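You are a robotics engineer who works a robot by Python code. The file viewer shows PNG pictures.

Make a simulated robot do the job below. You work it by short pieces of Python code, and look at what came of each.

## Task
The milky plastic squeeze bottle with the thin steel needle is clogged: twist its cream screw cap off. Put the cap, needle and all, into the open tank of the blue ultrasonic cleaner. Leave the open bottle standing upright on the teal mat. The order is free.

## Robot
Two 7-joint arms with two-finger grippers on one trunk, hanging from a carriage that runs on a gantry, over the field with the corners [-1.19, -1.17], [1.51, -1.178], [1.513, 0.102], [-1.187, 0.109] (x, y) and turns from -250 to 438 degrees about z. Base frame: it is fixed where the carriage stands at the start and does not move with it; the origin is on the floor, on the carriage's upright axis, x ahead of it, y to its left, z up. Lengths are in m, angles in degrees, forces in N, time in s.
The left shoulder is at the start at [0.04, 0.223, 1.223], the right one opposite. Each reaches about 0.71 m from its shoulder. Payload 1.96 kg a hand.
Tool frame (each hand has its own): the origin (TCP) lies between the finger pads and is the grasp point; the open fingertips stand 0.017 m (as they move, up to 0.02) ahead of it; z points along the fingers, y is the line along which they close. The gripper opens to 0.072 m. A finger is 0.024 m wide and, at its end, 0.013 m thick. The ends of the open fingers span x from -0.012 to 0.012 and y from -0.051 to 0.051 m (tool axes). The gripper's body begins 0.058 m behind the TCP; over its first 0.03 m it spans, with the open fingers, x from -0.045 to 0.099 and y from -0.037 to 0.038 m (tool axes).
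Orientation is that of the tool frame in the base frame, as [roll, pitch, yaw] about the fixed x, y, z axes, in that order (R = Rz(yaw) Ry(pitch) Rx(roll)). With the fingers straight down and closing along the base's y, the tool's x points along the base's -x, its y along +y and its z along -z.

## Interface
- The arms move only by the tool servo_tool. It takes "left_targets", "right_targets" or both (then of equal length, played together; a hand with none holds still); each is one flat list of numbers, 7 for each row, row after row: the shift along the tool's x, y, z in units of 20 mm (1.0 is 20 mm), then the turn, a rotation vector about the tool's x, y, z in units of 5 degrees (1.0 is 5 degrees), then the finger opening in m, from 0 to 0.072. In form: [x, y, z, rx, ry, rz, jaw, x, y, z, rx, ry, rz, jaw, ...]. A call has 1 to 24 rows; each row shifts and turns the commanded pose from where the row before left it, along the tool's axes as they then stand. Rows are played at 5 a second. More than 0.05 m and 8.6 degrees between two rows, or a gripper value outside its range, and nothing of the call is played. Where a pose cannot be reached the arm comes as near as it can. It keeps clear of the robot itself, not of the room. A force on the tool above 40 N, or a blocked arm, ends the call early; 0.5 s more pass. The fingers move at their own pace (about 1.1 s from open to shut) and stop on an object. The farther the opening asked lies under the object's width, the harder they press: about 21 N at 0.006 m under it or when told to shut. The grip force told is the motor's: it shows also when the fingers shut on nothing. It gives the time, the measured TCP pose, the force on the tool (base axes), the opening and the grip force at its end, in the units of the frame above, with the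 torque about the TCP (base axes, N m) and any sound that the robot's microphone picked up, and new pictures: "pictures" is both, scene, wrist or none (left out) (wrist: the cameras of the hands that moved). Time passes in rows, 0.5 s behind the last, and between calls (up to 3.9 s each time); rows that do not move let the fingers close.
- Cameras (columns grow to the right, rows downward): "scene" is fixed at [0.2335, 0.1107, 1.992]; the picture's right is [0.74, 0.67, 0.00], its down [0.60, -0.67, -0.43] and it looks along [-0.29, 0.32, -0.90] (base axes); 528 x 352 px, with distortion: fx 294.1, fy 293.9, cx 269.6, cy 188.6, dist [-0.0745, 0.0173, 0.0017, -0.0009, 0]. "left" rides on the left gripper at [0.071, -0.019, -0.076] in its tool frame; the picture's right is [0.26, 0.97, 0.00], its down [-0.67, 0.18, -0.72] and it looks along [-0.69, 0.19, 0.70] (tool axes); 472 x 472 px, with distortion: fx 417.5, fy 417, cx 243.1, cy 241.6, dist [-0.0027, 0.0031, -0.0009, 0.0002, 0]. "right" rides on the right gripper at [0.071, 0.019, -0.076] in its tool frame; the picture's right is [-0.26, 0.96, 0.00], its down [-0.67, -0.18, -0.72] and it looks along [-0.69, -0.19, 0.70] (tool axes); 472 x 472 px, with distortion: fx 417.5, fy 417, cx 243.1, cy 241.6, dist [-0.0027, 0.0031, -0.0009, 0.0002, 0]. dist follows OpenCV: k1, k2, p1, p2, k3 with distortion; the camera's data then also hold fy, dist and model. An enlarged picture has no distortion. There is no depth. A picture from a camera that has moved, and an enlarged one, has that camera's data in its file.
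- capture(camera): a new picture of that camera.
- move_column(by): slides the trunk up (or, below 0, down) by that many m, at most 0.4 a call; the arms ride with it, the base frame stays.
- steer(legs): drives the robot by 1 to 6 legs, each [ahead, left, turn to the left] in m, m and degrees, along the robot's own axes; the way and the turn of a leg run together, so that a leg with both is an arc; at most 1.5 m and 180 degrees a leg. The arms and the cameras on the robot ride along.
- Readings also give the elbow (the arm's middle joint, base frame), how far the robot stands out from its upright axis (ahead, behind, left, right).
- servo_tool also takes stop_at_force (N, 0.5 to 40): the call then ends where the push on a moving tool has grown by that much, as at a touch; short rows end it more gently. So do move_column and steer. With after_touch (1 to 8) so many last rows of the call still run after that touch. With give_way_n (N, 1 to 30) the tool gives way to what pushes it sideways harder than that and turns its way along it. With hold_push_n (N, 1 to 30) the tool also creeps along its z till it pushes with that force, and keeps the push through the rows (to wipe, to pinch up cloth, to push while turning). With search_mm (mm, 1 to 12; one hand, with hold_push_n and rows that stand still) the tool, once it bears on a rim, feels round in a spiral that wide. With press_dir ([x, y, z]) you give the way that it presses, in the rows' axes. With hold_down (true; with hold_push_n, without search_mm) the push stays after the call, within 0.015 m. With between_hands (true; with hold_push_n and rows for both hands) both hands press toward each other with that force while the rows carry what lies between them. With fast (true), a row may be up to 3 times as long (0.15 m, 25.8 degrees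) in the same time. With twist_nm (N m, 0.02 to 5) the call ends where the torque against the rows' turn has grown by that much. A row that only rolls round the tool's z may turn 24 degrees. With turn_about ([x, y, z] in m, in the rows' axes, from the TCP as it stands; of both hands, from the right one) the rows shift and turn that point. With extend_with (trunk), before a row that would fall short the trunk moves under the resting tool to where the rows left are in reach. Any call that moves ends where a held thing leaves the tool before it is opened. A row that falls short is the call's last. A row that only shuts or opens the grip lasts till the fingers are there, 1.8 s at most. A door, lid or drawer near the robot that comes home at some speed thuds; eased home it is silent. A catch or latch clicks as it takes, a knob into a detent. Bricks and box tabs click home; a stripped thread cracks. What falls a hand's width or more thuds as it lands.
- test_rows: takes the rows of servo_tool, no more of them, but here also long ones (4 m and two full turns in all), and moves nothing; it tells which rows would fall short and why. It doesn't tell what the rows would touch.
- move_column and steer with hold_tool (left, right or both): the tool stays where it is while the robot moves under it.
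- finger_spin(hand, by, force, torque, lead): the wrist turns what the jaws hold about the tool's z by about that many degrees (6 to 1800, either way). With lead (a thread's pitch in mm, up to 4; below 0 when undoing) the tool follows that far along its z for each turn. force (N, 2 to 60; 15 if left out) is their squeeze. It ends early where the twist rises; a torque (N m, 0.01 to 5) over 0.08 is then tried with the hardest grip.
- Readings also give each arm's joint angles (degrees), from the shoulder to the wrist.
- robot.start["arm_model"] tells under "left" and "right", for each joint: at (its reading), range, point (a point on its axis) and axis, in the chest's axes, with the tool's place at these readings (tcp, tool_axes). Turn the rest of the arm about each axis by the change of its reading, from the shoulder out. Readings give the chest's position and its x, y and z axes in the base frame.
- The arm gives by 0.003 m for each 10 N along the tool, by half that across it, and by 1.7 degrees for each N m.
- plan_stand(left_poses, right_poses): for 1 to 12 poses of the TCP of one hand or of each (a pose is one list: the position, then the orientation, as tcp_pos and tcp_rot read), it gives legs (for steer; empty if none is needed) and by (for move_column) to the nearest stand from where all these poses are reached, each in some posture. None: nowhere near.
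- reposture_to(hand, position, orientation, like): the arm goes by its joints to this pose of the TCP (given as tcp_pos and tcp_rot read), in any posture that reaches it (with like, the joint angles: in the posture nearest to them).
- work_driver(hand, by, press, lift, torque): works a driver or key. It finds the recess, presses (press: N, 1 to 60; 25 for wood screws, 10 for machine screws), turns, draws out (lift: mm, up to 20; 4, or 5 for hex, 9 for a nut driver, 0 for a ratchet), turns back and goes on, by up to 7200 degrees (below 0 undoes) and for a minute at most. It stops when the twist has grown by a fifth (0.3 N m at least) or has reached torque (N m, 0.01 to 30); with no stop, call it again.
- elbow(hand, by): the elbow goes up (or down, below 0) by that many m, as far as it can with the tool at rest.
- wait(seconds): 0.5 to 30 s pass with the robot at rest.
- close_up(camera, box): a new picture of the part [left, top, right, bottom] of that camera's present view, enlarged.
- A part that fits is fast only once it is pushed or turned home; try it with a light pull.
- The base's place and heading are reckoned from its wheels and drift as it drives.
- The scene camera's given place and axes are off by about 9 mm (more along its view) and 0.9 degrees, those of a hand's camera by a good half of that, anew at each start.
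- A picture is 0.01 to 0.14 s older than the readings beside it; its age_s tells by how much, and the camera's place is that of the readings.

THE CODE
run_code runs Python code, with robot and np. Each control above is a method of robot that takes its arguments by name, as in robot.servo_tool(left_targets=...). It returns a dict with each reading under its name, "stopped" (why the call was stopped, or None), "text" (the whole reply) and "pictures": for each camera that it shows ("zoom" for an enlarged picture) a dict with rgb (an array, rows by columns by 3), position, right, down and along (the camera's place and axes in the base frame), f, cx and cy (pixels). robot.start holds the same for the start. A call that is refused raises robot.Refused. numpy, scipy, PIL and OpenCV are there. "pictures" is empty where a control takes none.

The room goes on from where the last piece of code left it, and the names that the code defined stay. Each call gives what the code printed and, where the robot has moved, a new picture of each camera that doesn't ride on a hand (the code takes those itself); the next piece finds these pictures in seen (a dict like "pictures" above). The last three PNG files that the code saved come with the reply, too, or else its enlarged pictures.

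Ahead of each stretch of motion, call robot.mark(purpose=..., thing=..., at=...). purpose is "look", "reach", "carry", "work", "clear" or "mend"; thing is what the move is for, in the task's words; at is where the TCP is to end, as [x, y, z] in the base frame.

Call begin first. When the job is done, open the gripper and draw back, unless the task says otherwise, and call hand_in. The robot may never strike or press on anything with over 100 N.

Request:
begin()

```text
The code runs in /workdir/runs/start0.
clock: 0.0
left_tcp_pos: [0.2888, 0.3027, 1.0914]
left_tcp_rot: [180.0, -0.1, -180.0]
left_contact_force: [0.6, 0.4, 0.8]
left_wrist_torque: [0.0, 0.01, -0.04]
left_grip_width: 0.072
left_grip_force: 0.0
left_joint angles: [169.1, 4.5, -16.8, 133.1, 1.4, -35.2, -18.1]
left_elbow: [0.1136, 0.2495, 1.4714]
right_tcp_pos: [0.255, 0.0119, 1.1669]
right_tcp_rot: [180.0, 0.0, -180.0]
right_contact_force: [-0.7, 0.3, 0.3]
right_wrist_torque: [-0.02, 0.0, -0.03]
right_grip_width: 0.0722
right_grip_force: 0.1
right_joint angles: [154.6, 1.6, 68.7, 111.7, 41.9, -52.2, 31.2]
right_elbow: [0.1623, -0.2043, 1.4521]
trunk travel left (down, up): [-0.546, 0.294]
robot x, y, heading: [0.0016, 0.0017, -0.0]
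stands out: [0.333, 0.094, 0.354, 0.283]
chest position: [-0.0007, 0.0007, 1.2219]
chest axes: [[1.0, 0.0, 0.0], [0.0, 1.0, 0.0], [0.0, 0.0, 1.0]]
at 0 s; pictures: scene
```

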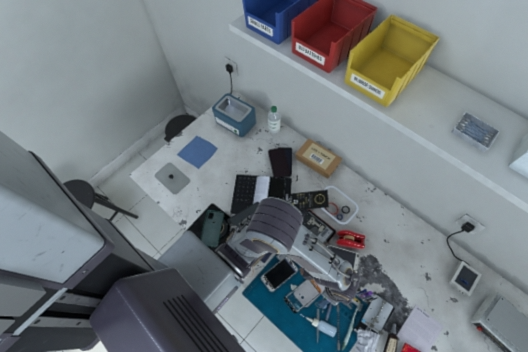

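```python
from PIL import Image
import pprint
print({k:(v if k not in('pictures',) else list(v)) for k,v in robot.start.items()})
def save(p,name,scale=1):
    im=Image.fromarray(p['rgb'])
    if scale!=1: im=im.resize((int(im.width*scale),int(im.height*scale)),Image.LANCZOS)
    im.save(name)
s0=robot.capture(camera='scene')['pictures']['scene']
save(s0,'s0.png',2.5)
print({k:v for k,v in s0.items() if k!='rgb'})
l0=robot.capture(camera='left')['pictures']['left']; save(l0,'l0.png',2)
r0=robot.capture(camera='right')['pictures']['right']; save(r0,'r0.png',2)
```

```text
{'stopped': None, 'text': 'clock: 0.0\nleft_tcp_pos: [0.2888, 0.3027, 1.0914]\nleft_tcp_rot: [180.0, -0.1, -180.0]\nleft_contact_force: [0.6, 0.4, 0.8]\nleft_wrist_torque: [0.0, 0.01, -0.04]\nleft_grip_width: 0.072\nleft_grip_force: 0.0\nleft_joint angles: [169.1, 4.5, -16.8, 133.1, 1.4, -35.2, -18.1]\nleft_elbow: [0.1136, 0.2495, 1.4714]\nright_tcp_pos: [0.255, 0.0119, 1.1669]\nright_tcp_rot: [180.0, 0.0, -180.0]\nright_contact_force: [-0.7, 0.3, 0.3]\nright_wrist_torque: [-0.02, 0.0, -0.03]\nright_grip_width: 0.0722\nright_grip_force: 0.1\nright_joint angles: [154.6, 1.6, 68.7, 111.7, 41.9, -52.2, 31.2]\nright_elbow: [0.1623, -0.2043, 1.4521]\ntrunk travel left (down, up): [-0.546, 0.294]\nrobot x, y, heading: [0.0016, 0.0017, -0.0]\nstands out: [0.333, 0.094, 0.354, 0.283]\nchest position: [-0.0007, 0.0007, 1.2219]\nchest axes: [[1.0, 0.0, 0.0], [0.0, 1.0, 0.0], [0.0, 0.0, 1.0]]', 'clock': 0.0, 'left_tcp_pos': [0.2888, 0.3027, 1.0914], 'left_tcp_rot': [180.0, -0.1, -180.0], 'left_contact_force': [0.6, 0.4, 0.8], 'left_wrist_torque': [0.0, 0.01, -0.04], 'left_grip_width': 0.072, 'left_grip_force': 0.0, 'left_joint angles': [169.1, 4.5, -16.8, 133.1, 1.4, -35.2, -18.1], 'left_elbow': [0.1136, 0.2495, 1.4714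], 'right_tcp_pos': [0.255, 0.0119, 1.1669], 'right_tcp_rot': [180.0, 0.0, -180.0], 'right_contact_force': [-0.7, 0.3, 0.3], 'right_wrist_torque': [-0.02, 0.0, -0.03], 'right_grip_width': 0.0722, 'right_grip_force': 0.1, 'right_joint angles': [154.6, 1.6, 68.7, 111.7, 41.9, -52.2, 31.2], 'right_elbow': [0.1623, -0.2043, 1.4521], 'trunk travel left (down, up)': [-0.546, 0.294], 'robot x, y, heading': [0.0016, 0.0017, -0.0], 'stands out': [0.333, 0.094, 0.354, 0.283], 'chest position': [-0.0007, 0.0007, 1.2219], 'chest axes': [[1.0, 0.0, 0.0], [0.0, 1.0, 0.0], [0.0, 0.0, 1.0]], 'pictures': ['scene', 'right', 'left'], 'arm_model': {'left': {'at': [169.15, 4.5, -16.75, 133.13, 1.38, -35.18, -18.09], 'range': [[-66.0, 170.0], [-23.0, 147.0], [-147.0, 147.0], [2.0, 144.0], [-84.0, 84.0], [-115.0, 115.0], [-172.0, 172.0]], 'point': [[0.04, 0.1579, 0.0], [0.04, 0.2227, 0.0], [0.0547, 0.2288, 0.0766], [0.1149, 0.2511, 0.2495], [0.2497, 0.29, 0.0988], [0.2877, 0.3024, 0.0421], [0.2877, 0.3024, -0.0129]], 'axis': [[0.0, -1.0, 0.0], [-0.9821, 0.0, 0.1883], [-0.1877, -0.0785, -0.9791], [-0.2972, 0.9546, -0.0196], [0.777, 0.2537, 0.5761], [0.3105, -0.9506, -0.0001], [0.0, -0.0001, 1.0]], 'slides': [False, False, False, False, False, False, False], 'tcp': [0.2877, 0.3024, -0.1309], 'tool_axes': [[-1.0, 0.0, 0.0], [0.0, 1.0, 0.0001], [0.0, 0.0001, -1.0]]}, 'right': {'at': [154.57, 1.64, 68.72, 111.7, 41.93, -52.17, 31.21], 'range': [[-66.0, 170.0], [-23.0, 147.0], [-147.0, 147.0], [2.0, 144.0], [-84.0, 84.0], [-115.0, 115.0], [-172.0, 172.0]], 'point': [[0.04, -0.1579, 0.0], [0.04, -0.2227, 0.0], [0.0736, -0.2249, 0.0706], [0.1613, -0.2043, 0.2316], [0.2078, -0.0168, 0.1605], [0.2547, 0.0116, 0.1179], [0.2547, 0.0116, 0.0629]], 'axis': [[0.0, -1.0, 0.0], [0.9031, 0.0, -0.4294], [0.4293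, -0.0287, 0.9027], [-0.837, 0.3628, 0.4096], [-0.5243, -0.3177, -0.79], [0.5182, -0.8553, 0.0001], [0.0003, 0.0001, -1.0]], 'slides': [False, False, False, False, False, False, False], 'tcp': [0.2547, 0.0117, -0.0551], 'tool_axes': [[-1.0, 0.0001, -0.0003], [0.0001, 1.0, 0.0001], [0.0003, 0.0001, -1.0]]}}}
{'position': array([0.2335, 0.1107, 1.992 ]), 'right': array([0.7437, 0.6685, 0.    ]), 'down': array([ 0.6041, -0.672 , -0.4284]), 'along': array([-0.2864,  0.3186, -0.9036]), 'f': 294.1, 'cx': 269.6, 'cy': 188.6, 'fy': 293.9, 'dist': array([-0.0745,  0.0173,  0.0017, -0.0009,  0.    ]), 'model': 'radial', 'age_s': 0.069}
at 0 s; pictures: s0.png, l0.png, r0.png
```

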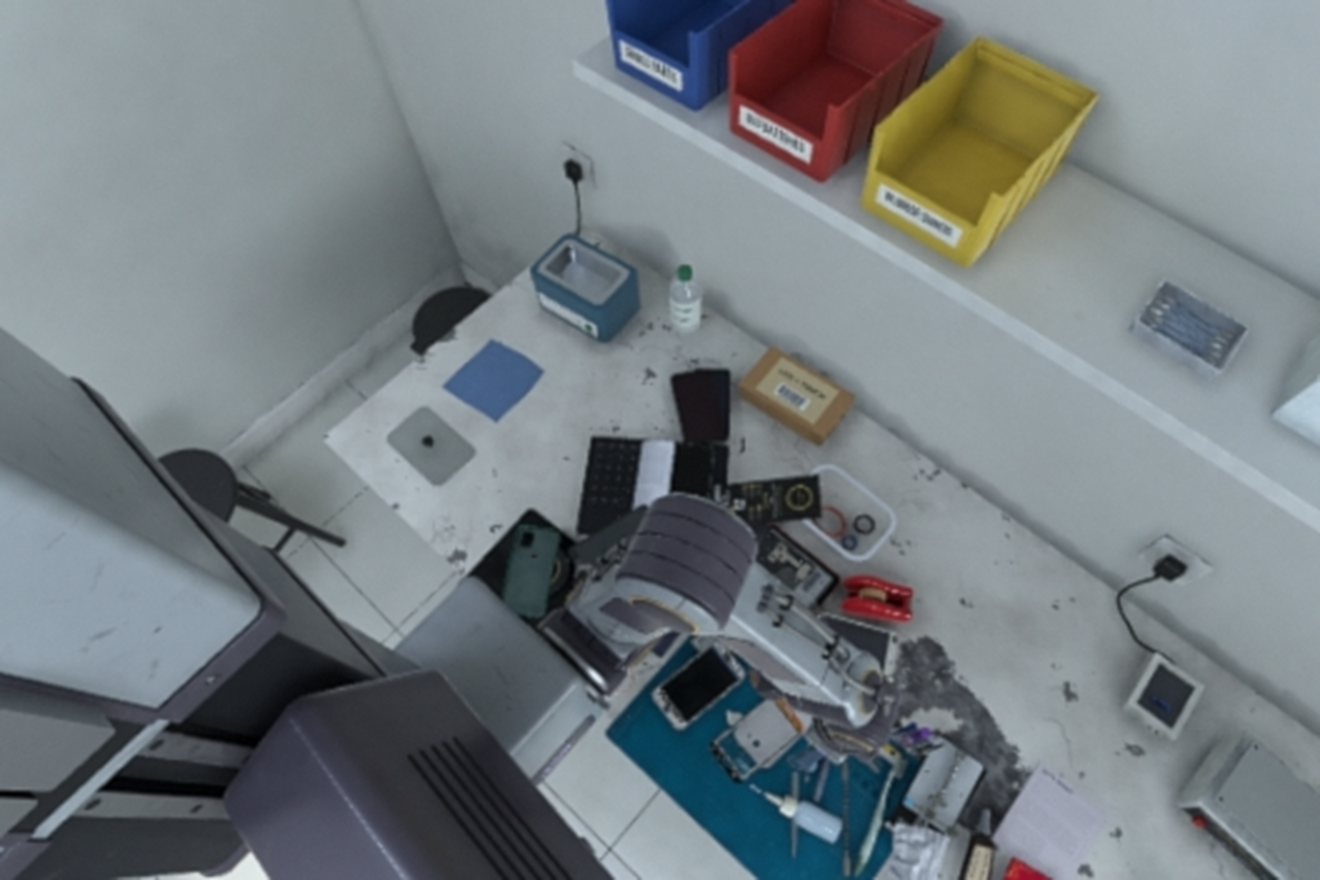

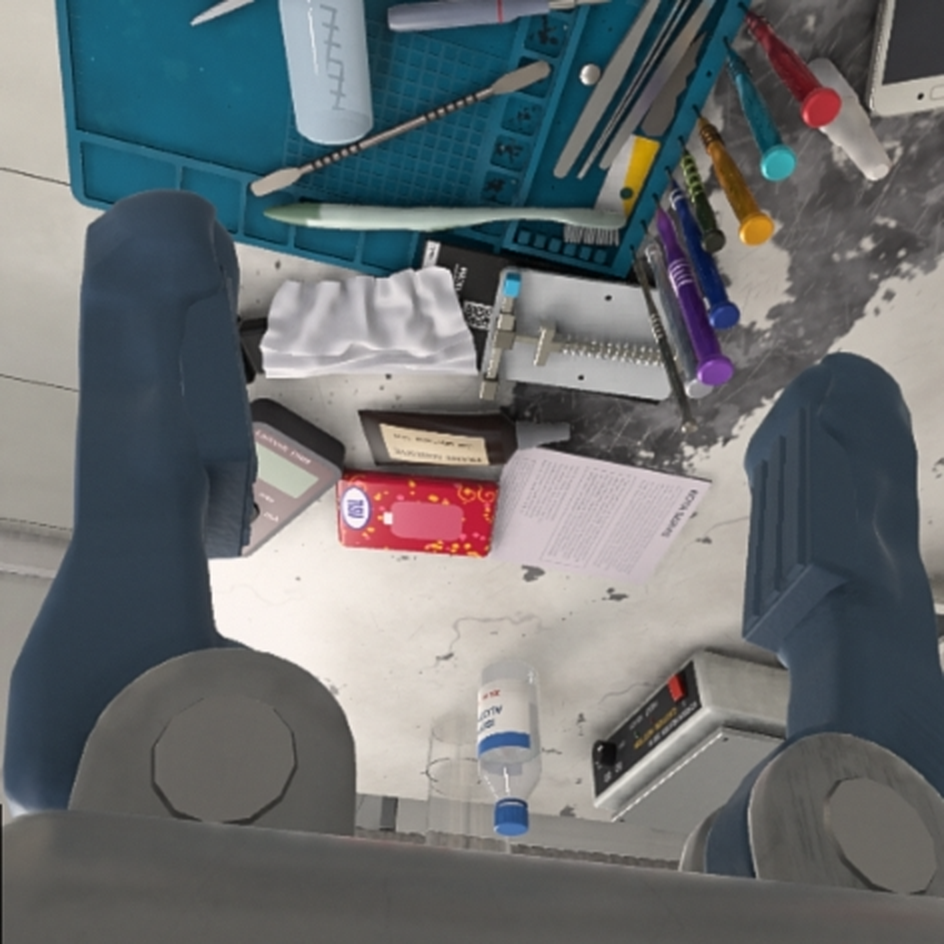

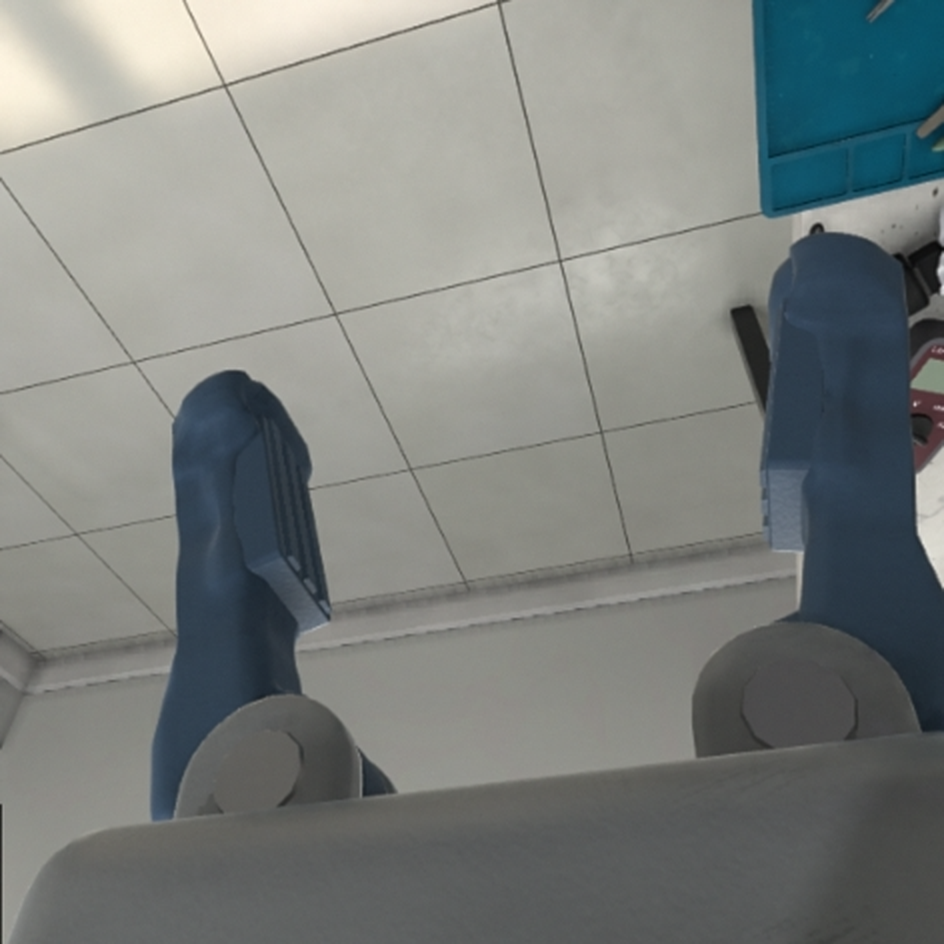

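```python
z1=robot.close_up(camera='scene',box=[290,300,350,350])['pictures']['zoom']; print({k:(v if k!='rgb' else v.shape) for k,v in z1.items()}); save(z1,'z1.png',2)
z2=robot.close_up(camera='scene',box=[195,80,275,145])['pictures']['zoom']; save(z2,'z2.png',2)
z3=robot.close_up(camera='scene',box=[230,240,400,352])['pictures']['zoom']; save(z3,'z3.png',2)
print(z2['rgb'].shape,z3['rgb'].shape)
```

```text
{'position': array([0.2335, 0.1107, 1.992 ]), 'right': array([0.7437, 0.6685, 0.    ]), 'down': array([ 0.6041, -0.672 , -0.4284]), 'along': array([-0.2864,  0.3186, -0.9036]), 'f': 1966.2, 'cx': -81.1, 'cy': -752.2, 'age_s': 0.069, 'rgb': (354, 528, 3)}
(354, 528, 3) (354, 528, 3)
at 0 s; pictures: z1.png, z2.png, z3.png
```

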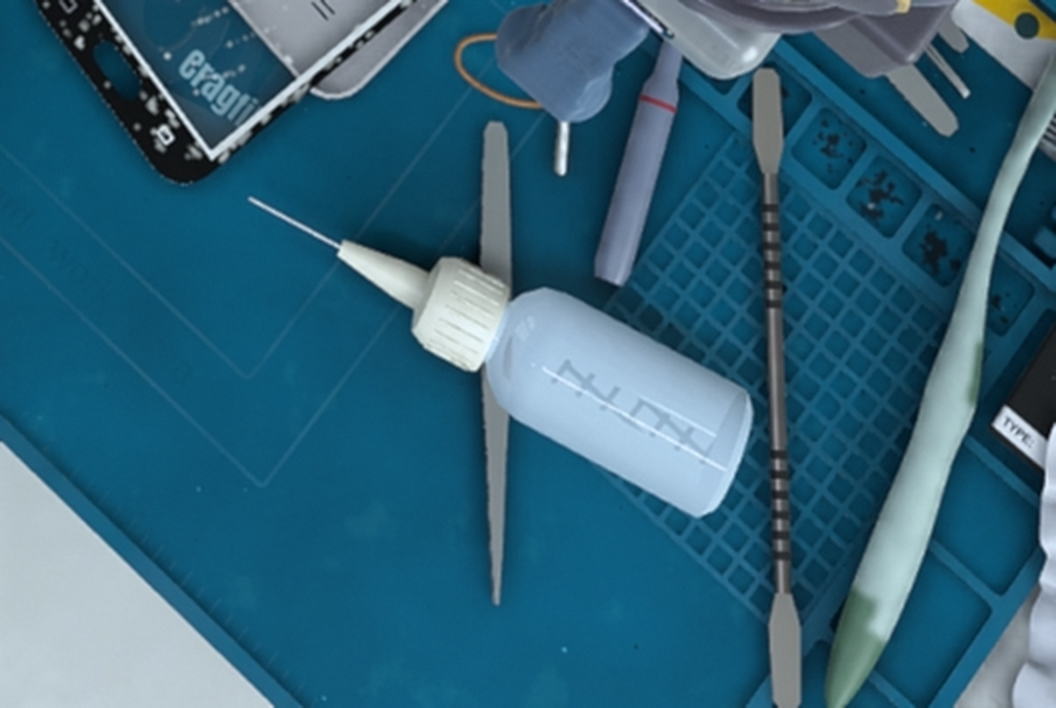

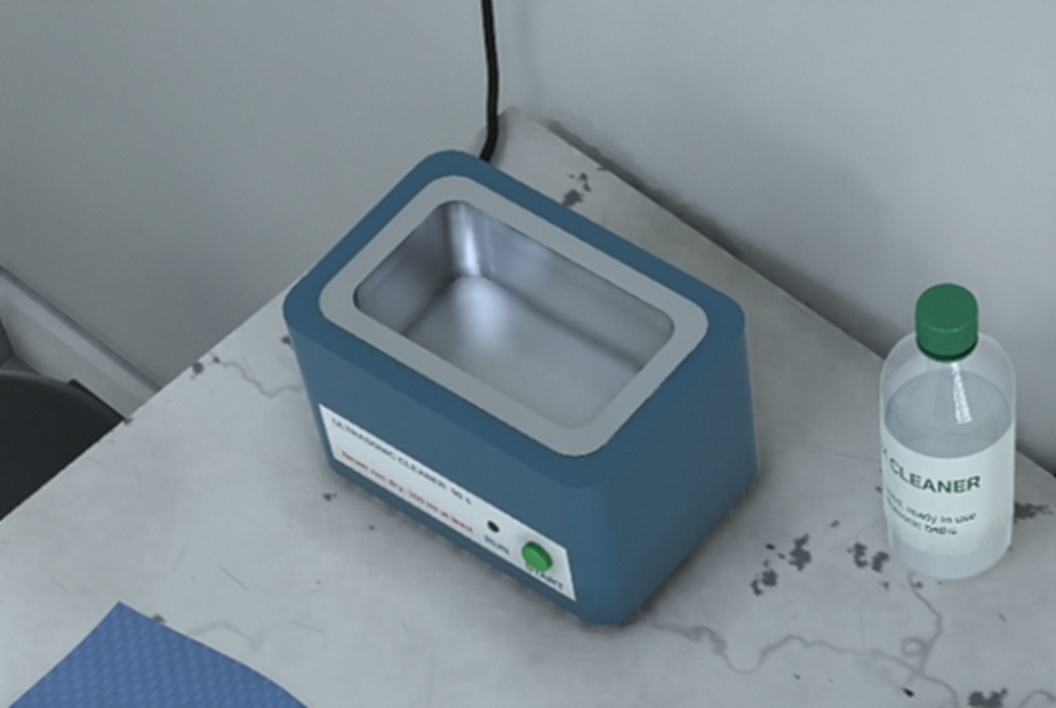

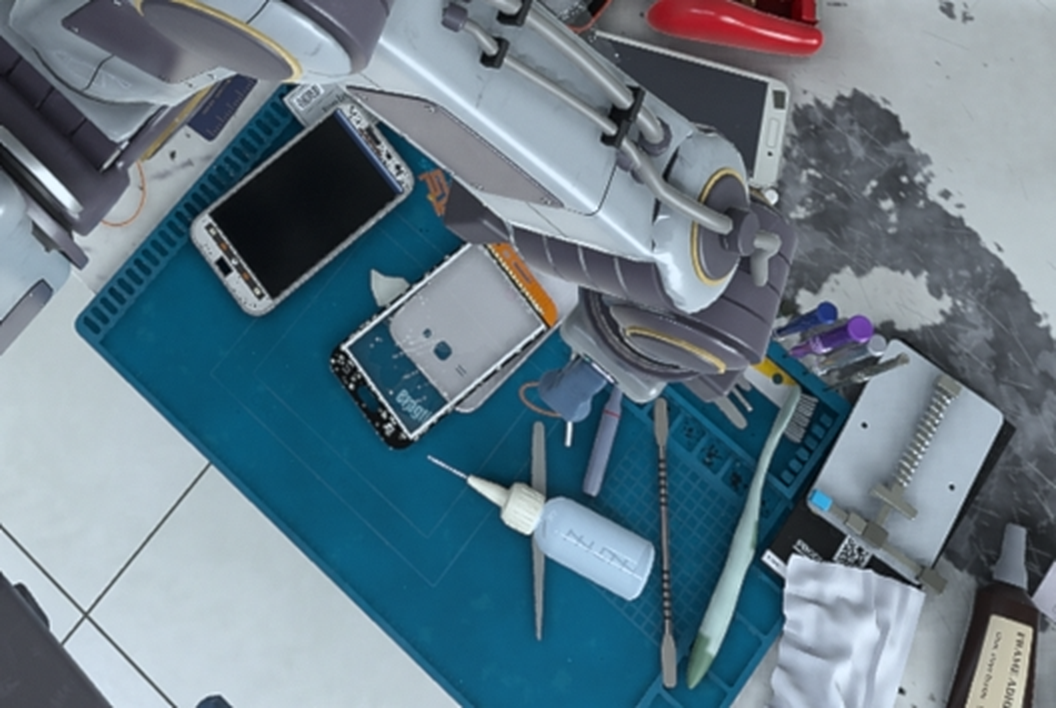

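```python
import cv2
from scipy.spatial.transform import Rotation as Rot
np.set_printoptions(precision=4,suppress=True)
def ray(p,u,v):
    fx=p['f']; fy=p.get('fy',fx)
    if 'dist' in p and p['dist'] is not None:
        K=np.array([[fx,0,p['cx']],[0,fy,p['cy']],[0,0,1.]])
        x,y=cv2.undistortPoints(np.array([[[u,v]]],float),K,np.array(p['dist'],float))[0,0]
    else:
        x=(u-p['cx'])/fx; y=(v-p['cy'])/fy
    d=np.array(p['along'])+x*np.array(p['right'])+y*np.array(p['down'])
    return np.array(p['position'],float),d/np.linalg.norm(d)
def onz(p,u,v,z):
    o,d=ray(p,u,v); return o+d*(z-o[2])/d[2]
def tri(*obs):
    A=np.zeros((3,3));b=np.zeros(3);rs=[]
    for p,u,v in obs:
        o,d=ray(p,u,v);M=np.eye(3)-np.outer(d,d);A+=M;b+=M@o;rs.append((o,M))
    x=np.linalg.solve(A,b)
    return x,[round(float(np.linalg.norm(M@(x-o))),4) for o,M in rs]
def proj(p,X):
    q=np.array(X)-p['position']; c=np.array([q@p['right'],q@p['down'],q@p['along']])
    fx=p['f']; fy=p.get('fy',fx)
    if 'dist' in p and p['dist'] is not None:
        K=np.array([[fx,0,p['cx']],[0,fy,p['cy']],[0,0,1.]])
        return cv2.projectPoints(c[None],np.zeros(3),np.zeros(3),K,np.array(p['dist'],float))[0][0,0]
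    return np.array([p['cx']+fx*c[0]/c[2],p['cy']+fy*c[1]/c[2]])
print({k:v for k,v in l0.items() if k!='rgb'})
# spudger tips, toothbrush end, etc
print('spudger far',tri((z1,767/2,70/2),(l0,549/2,68/2)))
print('spudger near',tri((z3,669/2,686/2),(l0,252/2,189/2)))
print('brush end',tri((z3,692/2,687/2),(l0,264/2,213/2)))
print('flat tool tip',tri((z1,497/2,604/2),(l0,191/2,24/2)))
print('pen end',tri((z1,610/2,282/2),(l0,390/2,17/2)))
zl=robot.close_up(camera='left',box=[60,0,300,160])['pictures']['zoom']; save(zl,'zl.png',2)
zr=robot.close_up(camera='right',box=[352,0,472,120])['pictures']['zoom']; save(zr,'zr.png',2)
```

```text
{'position': array([0.2186, 0.2835, 1.1666]), 'right': array([-0.2624,  0.965 ,  0.0009]), 'down': array([0.6739, 0.1826, 0.7158]), 'along': array([ 0.6906,  0.1885, -0.6982]), 'f': 417.5, 'cx': 243.1, 'cy': 241.6, 'fy': 417.0, 'dist': array([-0.0027,  0.0031, -0.0009,  0.0002,  0.    ]), 'model': 'radial', 'age_s': 0.042}
spudger far (array([0.405 , 0.3802, 0.583 ]), [0.0025, 0.0025])
spudger near (array([0.4928, 0.2177, 0.6847]), [0.0109, 0.0109])
brush end (array([0.5037, 0.2267, 0.6891]), [0.0107, 0.0107])
flat tool tip (array([0.408 , 0.1825, 0.6958]), [0.0139, 0.0139])
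pen end (array([0.3916, 0.2801, 0.6389]), [0.0111, 0.0111])
at 0 s; pictures: zl.png, zr.png
```

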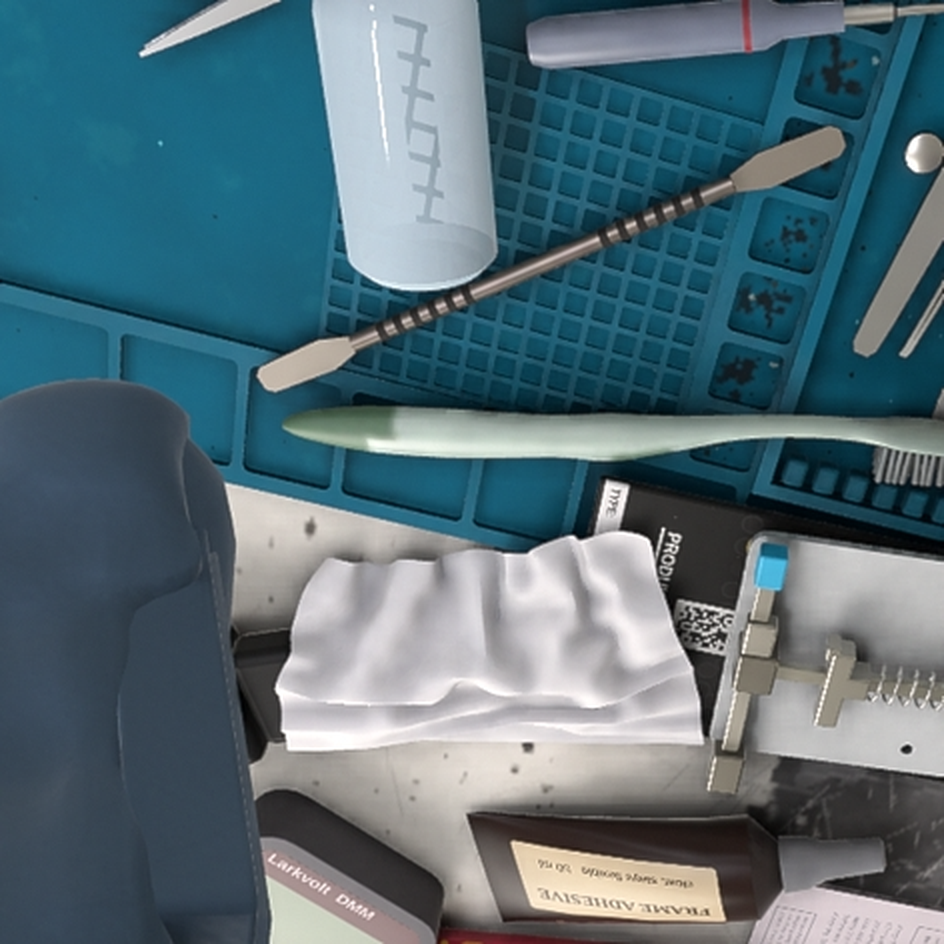

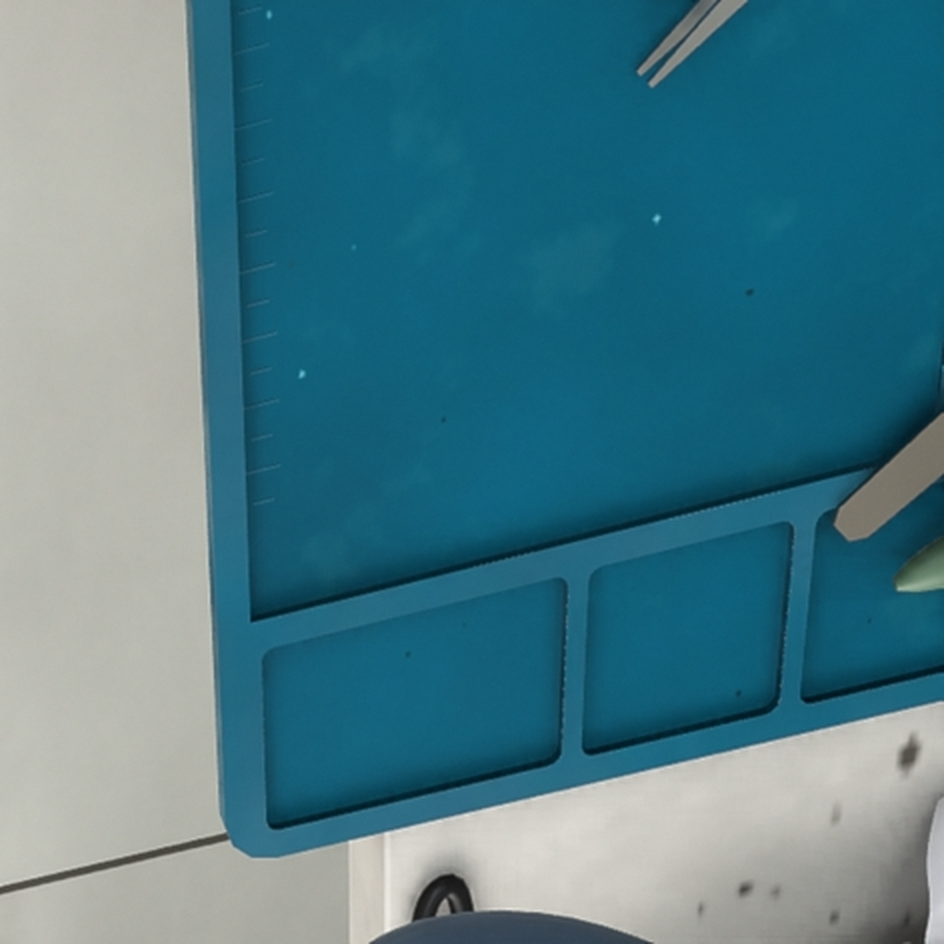

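```python
pts={'tweez':[(zl,141/2,54/2),(zr,645/2,79/2),(z1,497/2,604/2)],
'spud':[(zl,266/2,383/2),(zr,843/2,533/2),(z3,669/2,686/2)],
'brush':[(zl,283/2,426/2),(zr,895/2,585/2),(z3,692/2,687/2)],
'speck':[(zl,161/2,143/2),(zr,657/2,218/2),(z1,564/2,650/2)],
'dark':[(zl,215/2,216/2),(zr,750/2,292/2),(z1,636/2,646/2)],
'tablespot':[(zl,309/2,526/2),(zr,909/2,750/2)]}
P={}
for k,o in pts.items():
    x,e=tri(*o[:2]); P[k]=x
    print(k,x,e, (onz(*o[2],x[2])-x) if len(o)>2 else '')
```

```text
tweez [0.3756 0.189  0.7591] [0.0029, 0.0029] [ 0.0344 -0.0017  0.    ]
spud [0.4499 0.2217 0.7555] [0.0025, 0.0025] [ 0.0349 -0.0013  0.    ]
brush [0.4576 0.2278 0.761 ] [0.0021, 0.0021] [0.0369 0.0011 0.    ]
speck [0.3962 0.1929 0.7546] [0.0031, 0.0031] [ 0.035  -0.0019  0.    ]
dark [0.4102 0.2062 0.7544] [0.0029, 0.0029] [ 0.0353 -0.0011 -0.    ]
tablespot [0.4914 0.2362 0.7524] [0.0018, 0.0018]
at 0 s; pictures: none, as the robot has not moved
```

```python
off=np.array([-0.035,0.0013,0])
zc=0.773
B={'tip':(249,199),'needlebase':(341,248),'conebase':(427,291),'captop':(432,295),'capbot':(494,329),'shoulder':(520,345),'bottom':(728,454),'capL':(458,257),'capR':(413,335),'bodyL':(650,335),'bodyR':(590,462)}
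Bp={k:onz(z1,u/2,v/2,zc)+off for k,(u,v) in B.items()}
for k in Bp: print(k,Bp[k],round(np.linalg.norm(Bp[k]-Bp['bottom']),4))
print('cap d',np.linalg.norm(Bp['capL']-Bp['capR']),'body d',np.linalg.norm(Bp['bodyL']-Bp['bodyR']))
ax=Bp['tip']-Bp['bottom']; print(np.degrees(np.arctan2(ax[1],ax[0])))
print('left cam bottle', onz(zl,422/2,255/2,zc), onz(zl,315/2,20/2,zc),onz(zl,478/2,0,zc),onz(zl,347/2,250/2,zc),onz(zl,496/2,240/2,zc))
# cleaner
for z in (0.84,0.86,0.88):
    print(z,[onz(z2,u/2,v/2,z) for u,v in [(455,198),(678,320),(580,432),(352,298)]])
print('base corners',onz(z2,610/2,625/2,0.75),onz(z2,757/2,480/2,0.75),onz(z2,330/2,470/2,0.75))
for z in (0.84,0.85,0.86,0.87,0.88): print(z,onz(z2,585/2,485/2,z),onz(z2,745/2,320/2,z),onz(z2,285/2,315/2,z))
print('shelf corner',[onz(s0,575/2.5,62/2.5,z) for z in (1.1,1.2,1.3)])
print('wall',onz(s0,1110/2.5,585/2.5,0.75),onz(s0,720/2.5,318/2.5,0.75))
print('table corner',onz(s0,325/2.5,438/2.5,0.75))
print('mat corner',onz(z3,75/2,325/2,0.755)+off)
```

```text
tip [0.2579 0.221  0.773 ] 0.1454
needlebase [0.2853 0.2286 0.773 ] 0.1169
conebase [0.3103 0.2362 0.773 ] 0.0908
captop [0.312  0.2363 0.773 ] 0.0891
capbot [0.3304 0.2411 0.773 ] 0.0701
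shoulder [0.3383 0.2428 0.773 ] 0.0621
bottom [0.398  0.2596 0.773 ] 0.0
capL [0.3114 0.2489 0.773 ] 0.0872
capR [0.3144 0.2247 0.773 ] 0.0906
bodyL [0.3639 0.2692 0.773 ] 0.0354
bodyR [0.3707 0.2324 0.773 ] 0.0385
cap d 0.024399294959097366 body d 0.03736963505604852
-164.6007677705049
left cam bottle [0.3949 0.2581 0.773 ] [0.3504 0.2288 0.773 ] [0.3372 0.2622 0.773 ] [0.3984 0.2407 0.773 ] [0.3868 0.2745 0.773 ]
0.84 [array([-0.6358,  0.7584,  0.84  ]), array([-0.5049,  0.7761,  0.84  ]), array([-0.4932,  0.6986,  0.84  ]), array([-0.6282,  0.683 ,  0.84  ])]
0.86 [array([-0.6207,  0.7472,  0.86  ]), array([-0.4921,  0.7645,  0.86  ]), array([-0.4806,  0.6884,  0.86  ]), array([-0.6133,  0.6731,  0.86  ])]
0.88 [array([-0.6056,  0.7359,  0.88  ]), array([-0.4793,  0.753 ,  0.88  ]), array([-0.468 ,  0.6782,  0.88  ]), array([-0.5983,  0.6631,  0.88  ])]
base corners [-0.4582  0.6716  0.75  ] [-0.4646  0.7817  0.75  ] [-0.6252  0.6454  0.75  ]
0.84 [-0.4704  0.6786  0.84  ] [-0.4816  0.7971  0.84  ] [-0.6442  0.6549  0.84  ]
0.85 [-0.4643  0.6736  0.85  ] [-0.4754  0.7912  0.85  ] [-0.6366  0.6502  0.85  ]
0.86 [-0.4582  0.6687  0.86  ] [-0.4692  0.7852  0.86  ] [-0.629   0.6455  0.86  ]
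0.87 [-0.452   0.6638  0.87  ] [-0.4629  0.7792  0.87  ] [-0.6214  0.6407  0.87  ]
0.88 [-0.4459  0.6589  0.88  ] [-0.4567  0.7733  0.88  ] [-0.6138  0.636   0.88  ]
shelf corner [array([-0.762 ,  0.9388,  1.1   ]), array([-0.6504,  0.8459,  1.2   ]), array([-0.5388,  0.7531,  1.3   ])]
wall [0.5696 0.9037 0.75  ] [-0.3258  0.8765  0.75  ]
table corner [-0.7127  0.1497  0.75  ]
mat corner [0.0345 0.1287 0.755 ]
at 0 s; pictures: none, as the robot has not moved
```

```python
print('mat edge (r)',onz(zr,190/2,10/2,0.757),onz(zr,221/2,820/2,0.757),'inner',onz(zr,232/2,10/2,0.757))
print('table edge (r)',onz(zr,385/2,850/2,0.751),onz(r0,800/2,590/2,0.751))
print('mat edge (l)',onz(l0,56/2,5/2,0.757),onz(l0,72/2,190/2,0.757))
print('phone corner',onz(z1,195/2,183/2,0.76)+off,'tweezer end',onz(z1,495/2,122/2,0.76)+off,'pen end',onz(z1,610/2,282/2,0.76)+off,onz(zl,528/2,43/2,0.76))
print('mat edge scene',onz(z1,0,440/2,0.757)+off,onz(z1,272/2,707/2,0.757)+off)
for z in (0.82,0.81,0.80,0.79): print(z,onz(z2,472/2,277/2,z))
for uv in [(1090,165),(1320,295)]:
    o,d=ray(s0,uv[0]/2.5,uv[1]/2.5); print('shelf back',o+d*(0.89-o[1])/d[1])
for uv in [(575,62),(1320,512)]:
    print([onz(s0,uv[0]/2.5,uv[1]/2.5,z) for z in (1.35,1.4)])
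AM=robot.start['arm_model']
def fk(h,q,full=False):
    m=AM[h]; R=np.eye(3); t=np.zeros(3); pts=[]
    for i in range(7):
        a=np.array(m['axis'][i]);a/=np.linalg.norm(a); p=np.array(m['point'][i])
        pts.append(R@p+t)
        Ri=Rot.from_rotvec(a*np.radians(q[i]-m['at'][i])).as_matrix()
        t=R@(p-Ri@p)+t; R=R@Ri
    P_=R@np.array(m['tcp'])+t; RR=R@np.array(m['tool_axes']).T
    return (P_,RR,pts) if full else (P_,RR)
print(fk('left',[0]*7,True)); print(fk('right',[0]*7,True))
za=robot.close_up(camera='scene',box=[205,88,262,126])['pictures']['zoom']; save(za,'za.png',2)
zb=robot.close_up(camera='scene',box=[296,308,342,340])['pictures']['zoom']; save(zb,'zb.png',2)
zc_=robot.close_up(camera='scene',box=[100,180,360,352])['pictures']['zoom']; save(zc_,'zc.png',2)
```

```text
mat edge (r) [0.3548 0.131  0.757 ] [0.4746 0.1309 0.757 ] inner [0.3563 0.1364 0.757 ]
table edge (r) [0.4904 0.1575 0.751 ] [0.8963 0.1556 0.751 ]
mat edge (l) [0.3811 0.1308 0.757 ] [0.4704 0.1307 0.757 ]
phone corner [0.2442 0.2151 0.76  ] tweezer end [0.2985 0.2857 0.76  ] pen end [0.3489 0.2742 0.76  ] [0.3468 0.2738 0.76  ]
mat edge scene [0.2461 0.1274 0.757 ] [0.3446 0.1277 0.757 ]
0.82 [-0.6096  0.7404  0.82  ]
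0.81 [-0.6168  0.7458  0.81  ]
0.8 [-0.624   0.7512  0.8   ]
0.79 [-0.6312  0.7566  0.79  ]
shelf back [0.1471 0.89   1.4349]
shelf back [0.41  0.89  1.437]
[array([-0.483 ,  0.7067,  1.35  ]), array([-0.4272,  0.6603,  1.4   ])]
[array([0.5369, 0.7343, 1.35  ]), array([0.5132, 0.6858, 1.4   ])]
(array([ 0.04  ,  0.2227, -0.707 ]), array([[-1.    , -0.    ,  0.0001],
       [-0.    ,  1.    ,  0.0001],
       [-0.0001,  0.0001, -1.    ]]), [array([0.04  , 0.1579, 0.    ]), array([0.04  , 0.2227, 0.    ]), array([ 0.04  ,  0.2227, -0.0782]), array([ 0.0122,  0.2227, -0.2606]), array([ 0.04  ,  0.2227, -0.4646]), array([ 0.04  ,  0.2227, -0.534 ]), array([ 0.04  ,  0.2227, -0.589 ])])
(array([ 0.0399, -0.2226, -0.707 ]), array([[-1.    ,  0.    , -0.0001],
       [ 0.    ,  1.    , -0.    ],
       [ 0.0001, -0.    , -1.    ]]), [array([ 0.04  , -0.1579,  0.    ]), array([ 0.04  , -0.2227,  0.    ]), array([ 0.04  , -0.2227, -0.0782]), array([ 0.0122, -0.2227, -0.2606]), array([ 0.04  , -0.2227, -0.4646]), array([ 0.0399, -0.2227, -0.534 ]), array([ 0.0399, -0.2227, -0.589 ])])
at 0 s; pictures: za.png, zb.png, zc.png
```

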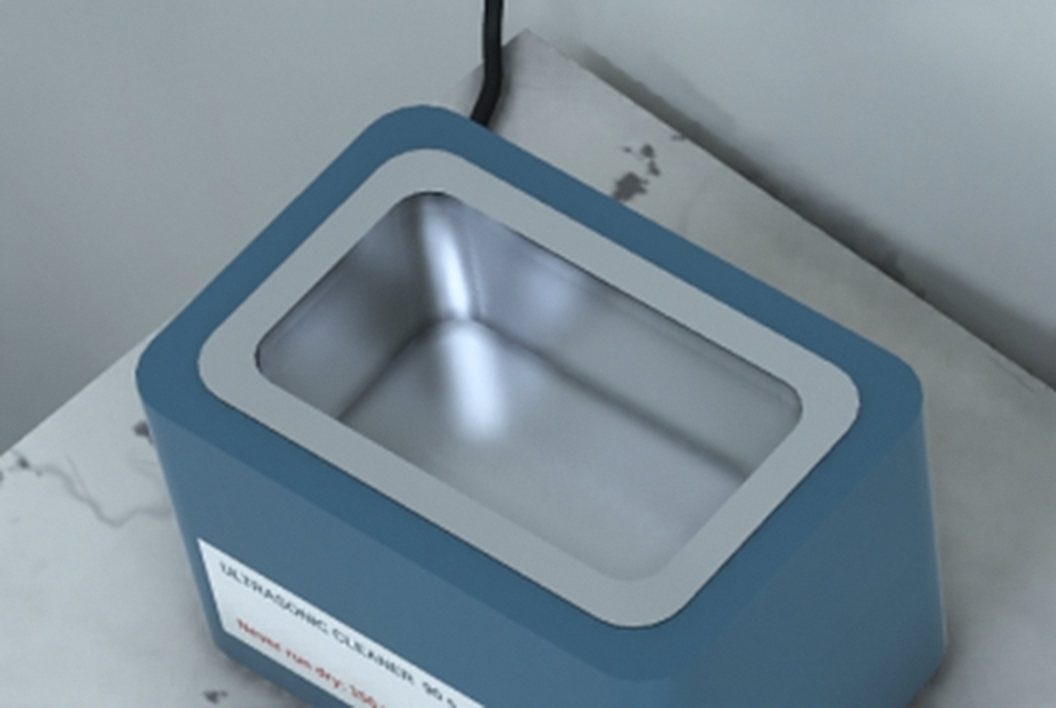

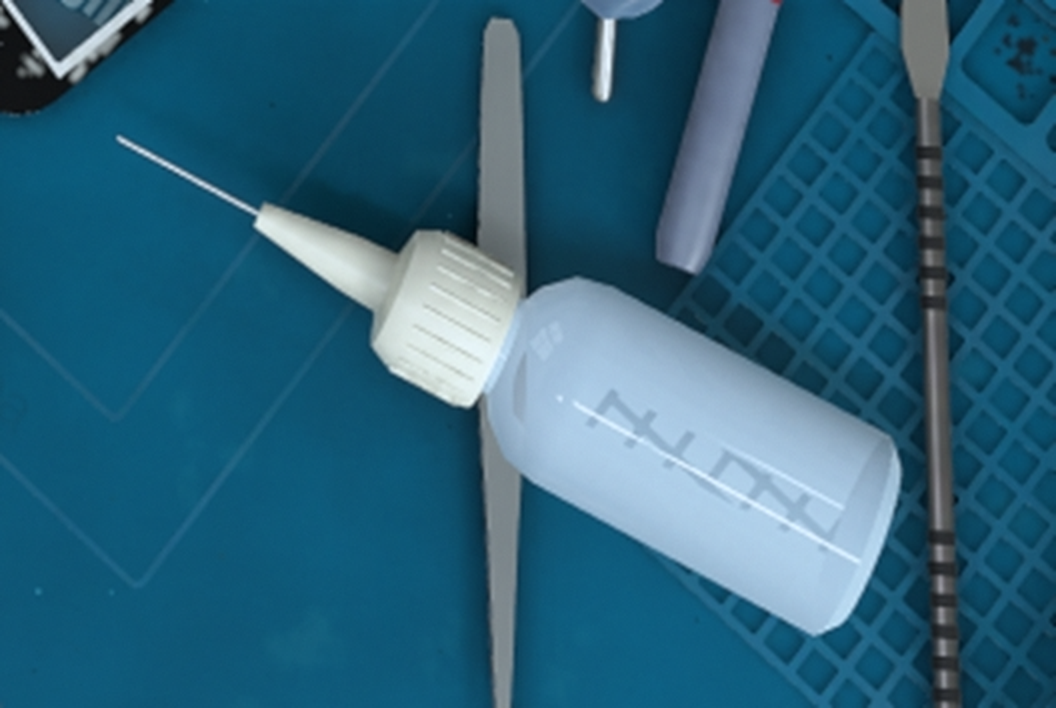

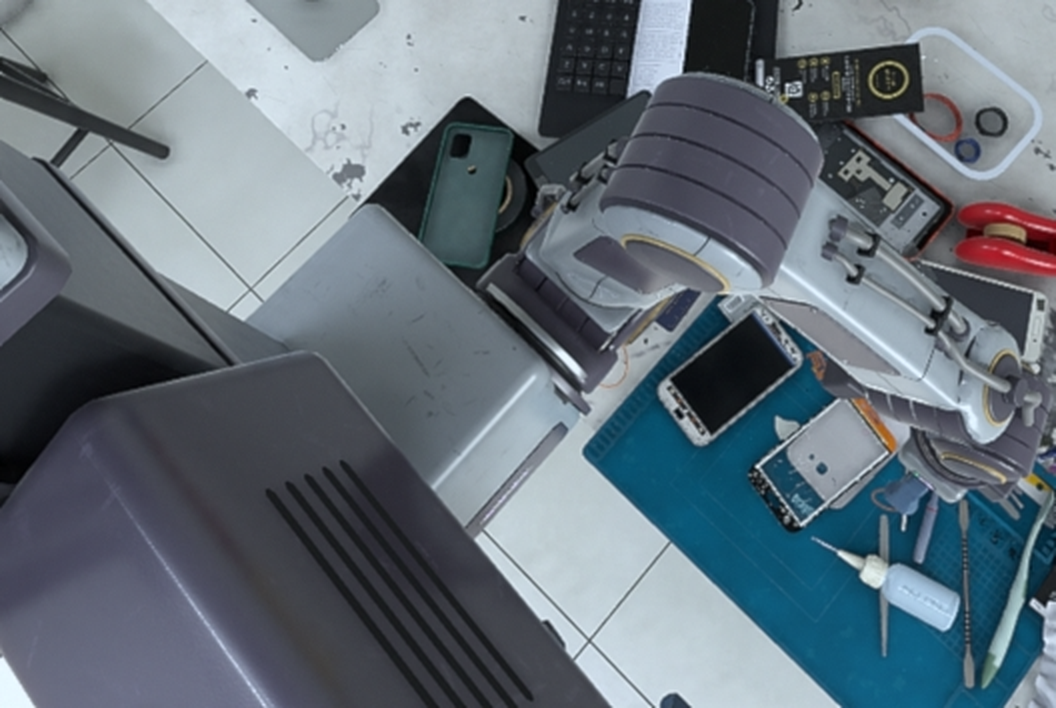

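```python
def toolcam(p,pos,rot):
    R=Rot.from_euler('xyz',rot,degrees=True).as_matrix()
    q=dict(p); q['position']=R.T@(np.array(p['position'])-pos)
    for k in('right','down','along'): q[k]=R.T@np.array(p[k])
    return q
def onplane(p,u,v,n,c):
    o,d=ray(p,u,v); n=np.array(n,float); return o+d*(c-o@n)/(d@n)
st=robot.start
lt=toolcam(l0,st['left_tcp_pos'],st['left_tcp_rot']); rt=toolcam(r0,st['right_tcp_pos'],st['right_tcp_rot'])
# mirror trick: both fingers are mirror images in y
def mirror(p):
    q=dict(p)
    for k in('position','right','down','along'): q[k]=np.array(p[k])*[1,-1,1]
    return q
lm=mirror(lt)
print('pad rear near',tri((lt,808/2,563/2),(lm,249/2,461/2)))
print('pad rear far',tri((lt,747/2,638/2),(lm,243/2,556/2)))
print('pad front near',tri((lt,790/2,395/2),(lm,229/2,292/2)))
print('tip',tri((lt,835/2,355/2),(lm,165/2,190/2)))
print('pivot',tri((lt,890/2,835/2),(lm,225/2,760/2)))
zf=robot.close_up(camera='left',box=[300,160,472,400])['pictures']['zoom']; save(zf,'zf.png',2)
zg=robot.close_up(camera='left',box=[0,80,220,330])['pictures']['zoom']; save(zg,'zg.png',2)
```

```text
pad rear near (array([ 0.0199,  0.0253, -0.0267]), [0.0, 0.0])
pad rear far (array([ 0.0084,  0.0249, -0.0276]), [0.0, 0.0])
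pad front near (array([0.0175, 0.0322, 0.0005]), [0.0012, 0.0012])
tip (array([0.0185, 0.0421, 0.0128]), [0.0003, 0.0003])
pivot (array([ 0.0229,  0.0217, -0.0532]), [0.0001, 0.0001])
at 0 s; pictures: zf.png, zg.png
```

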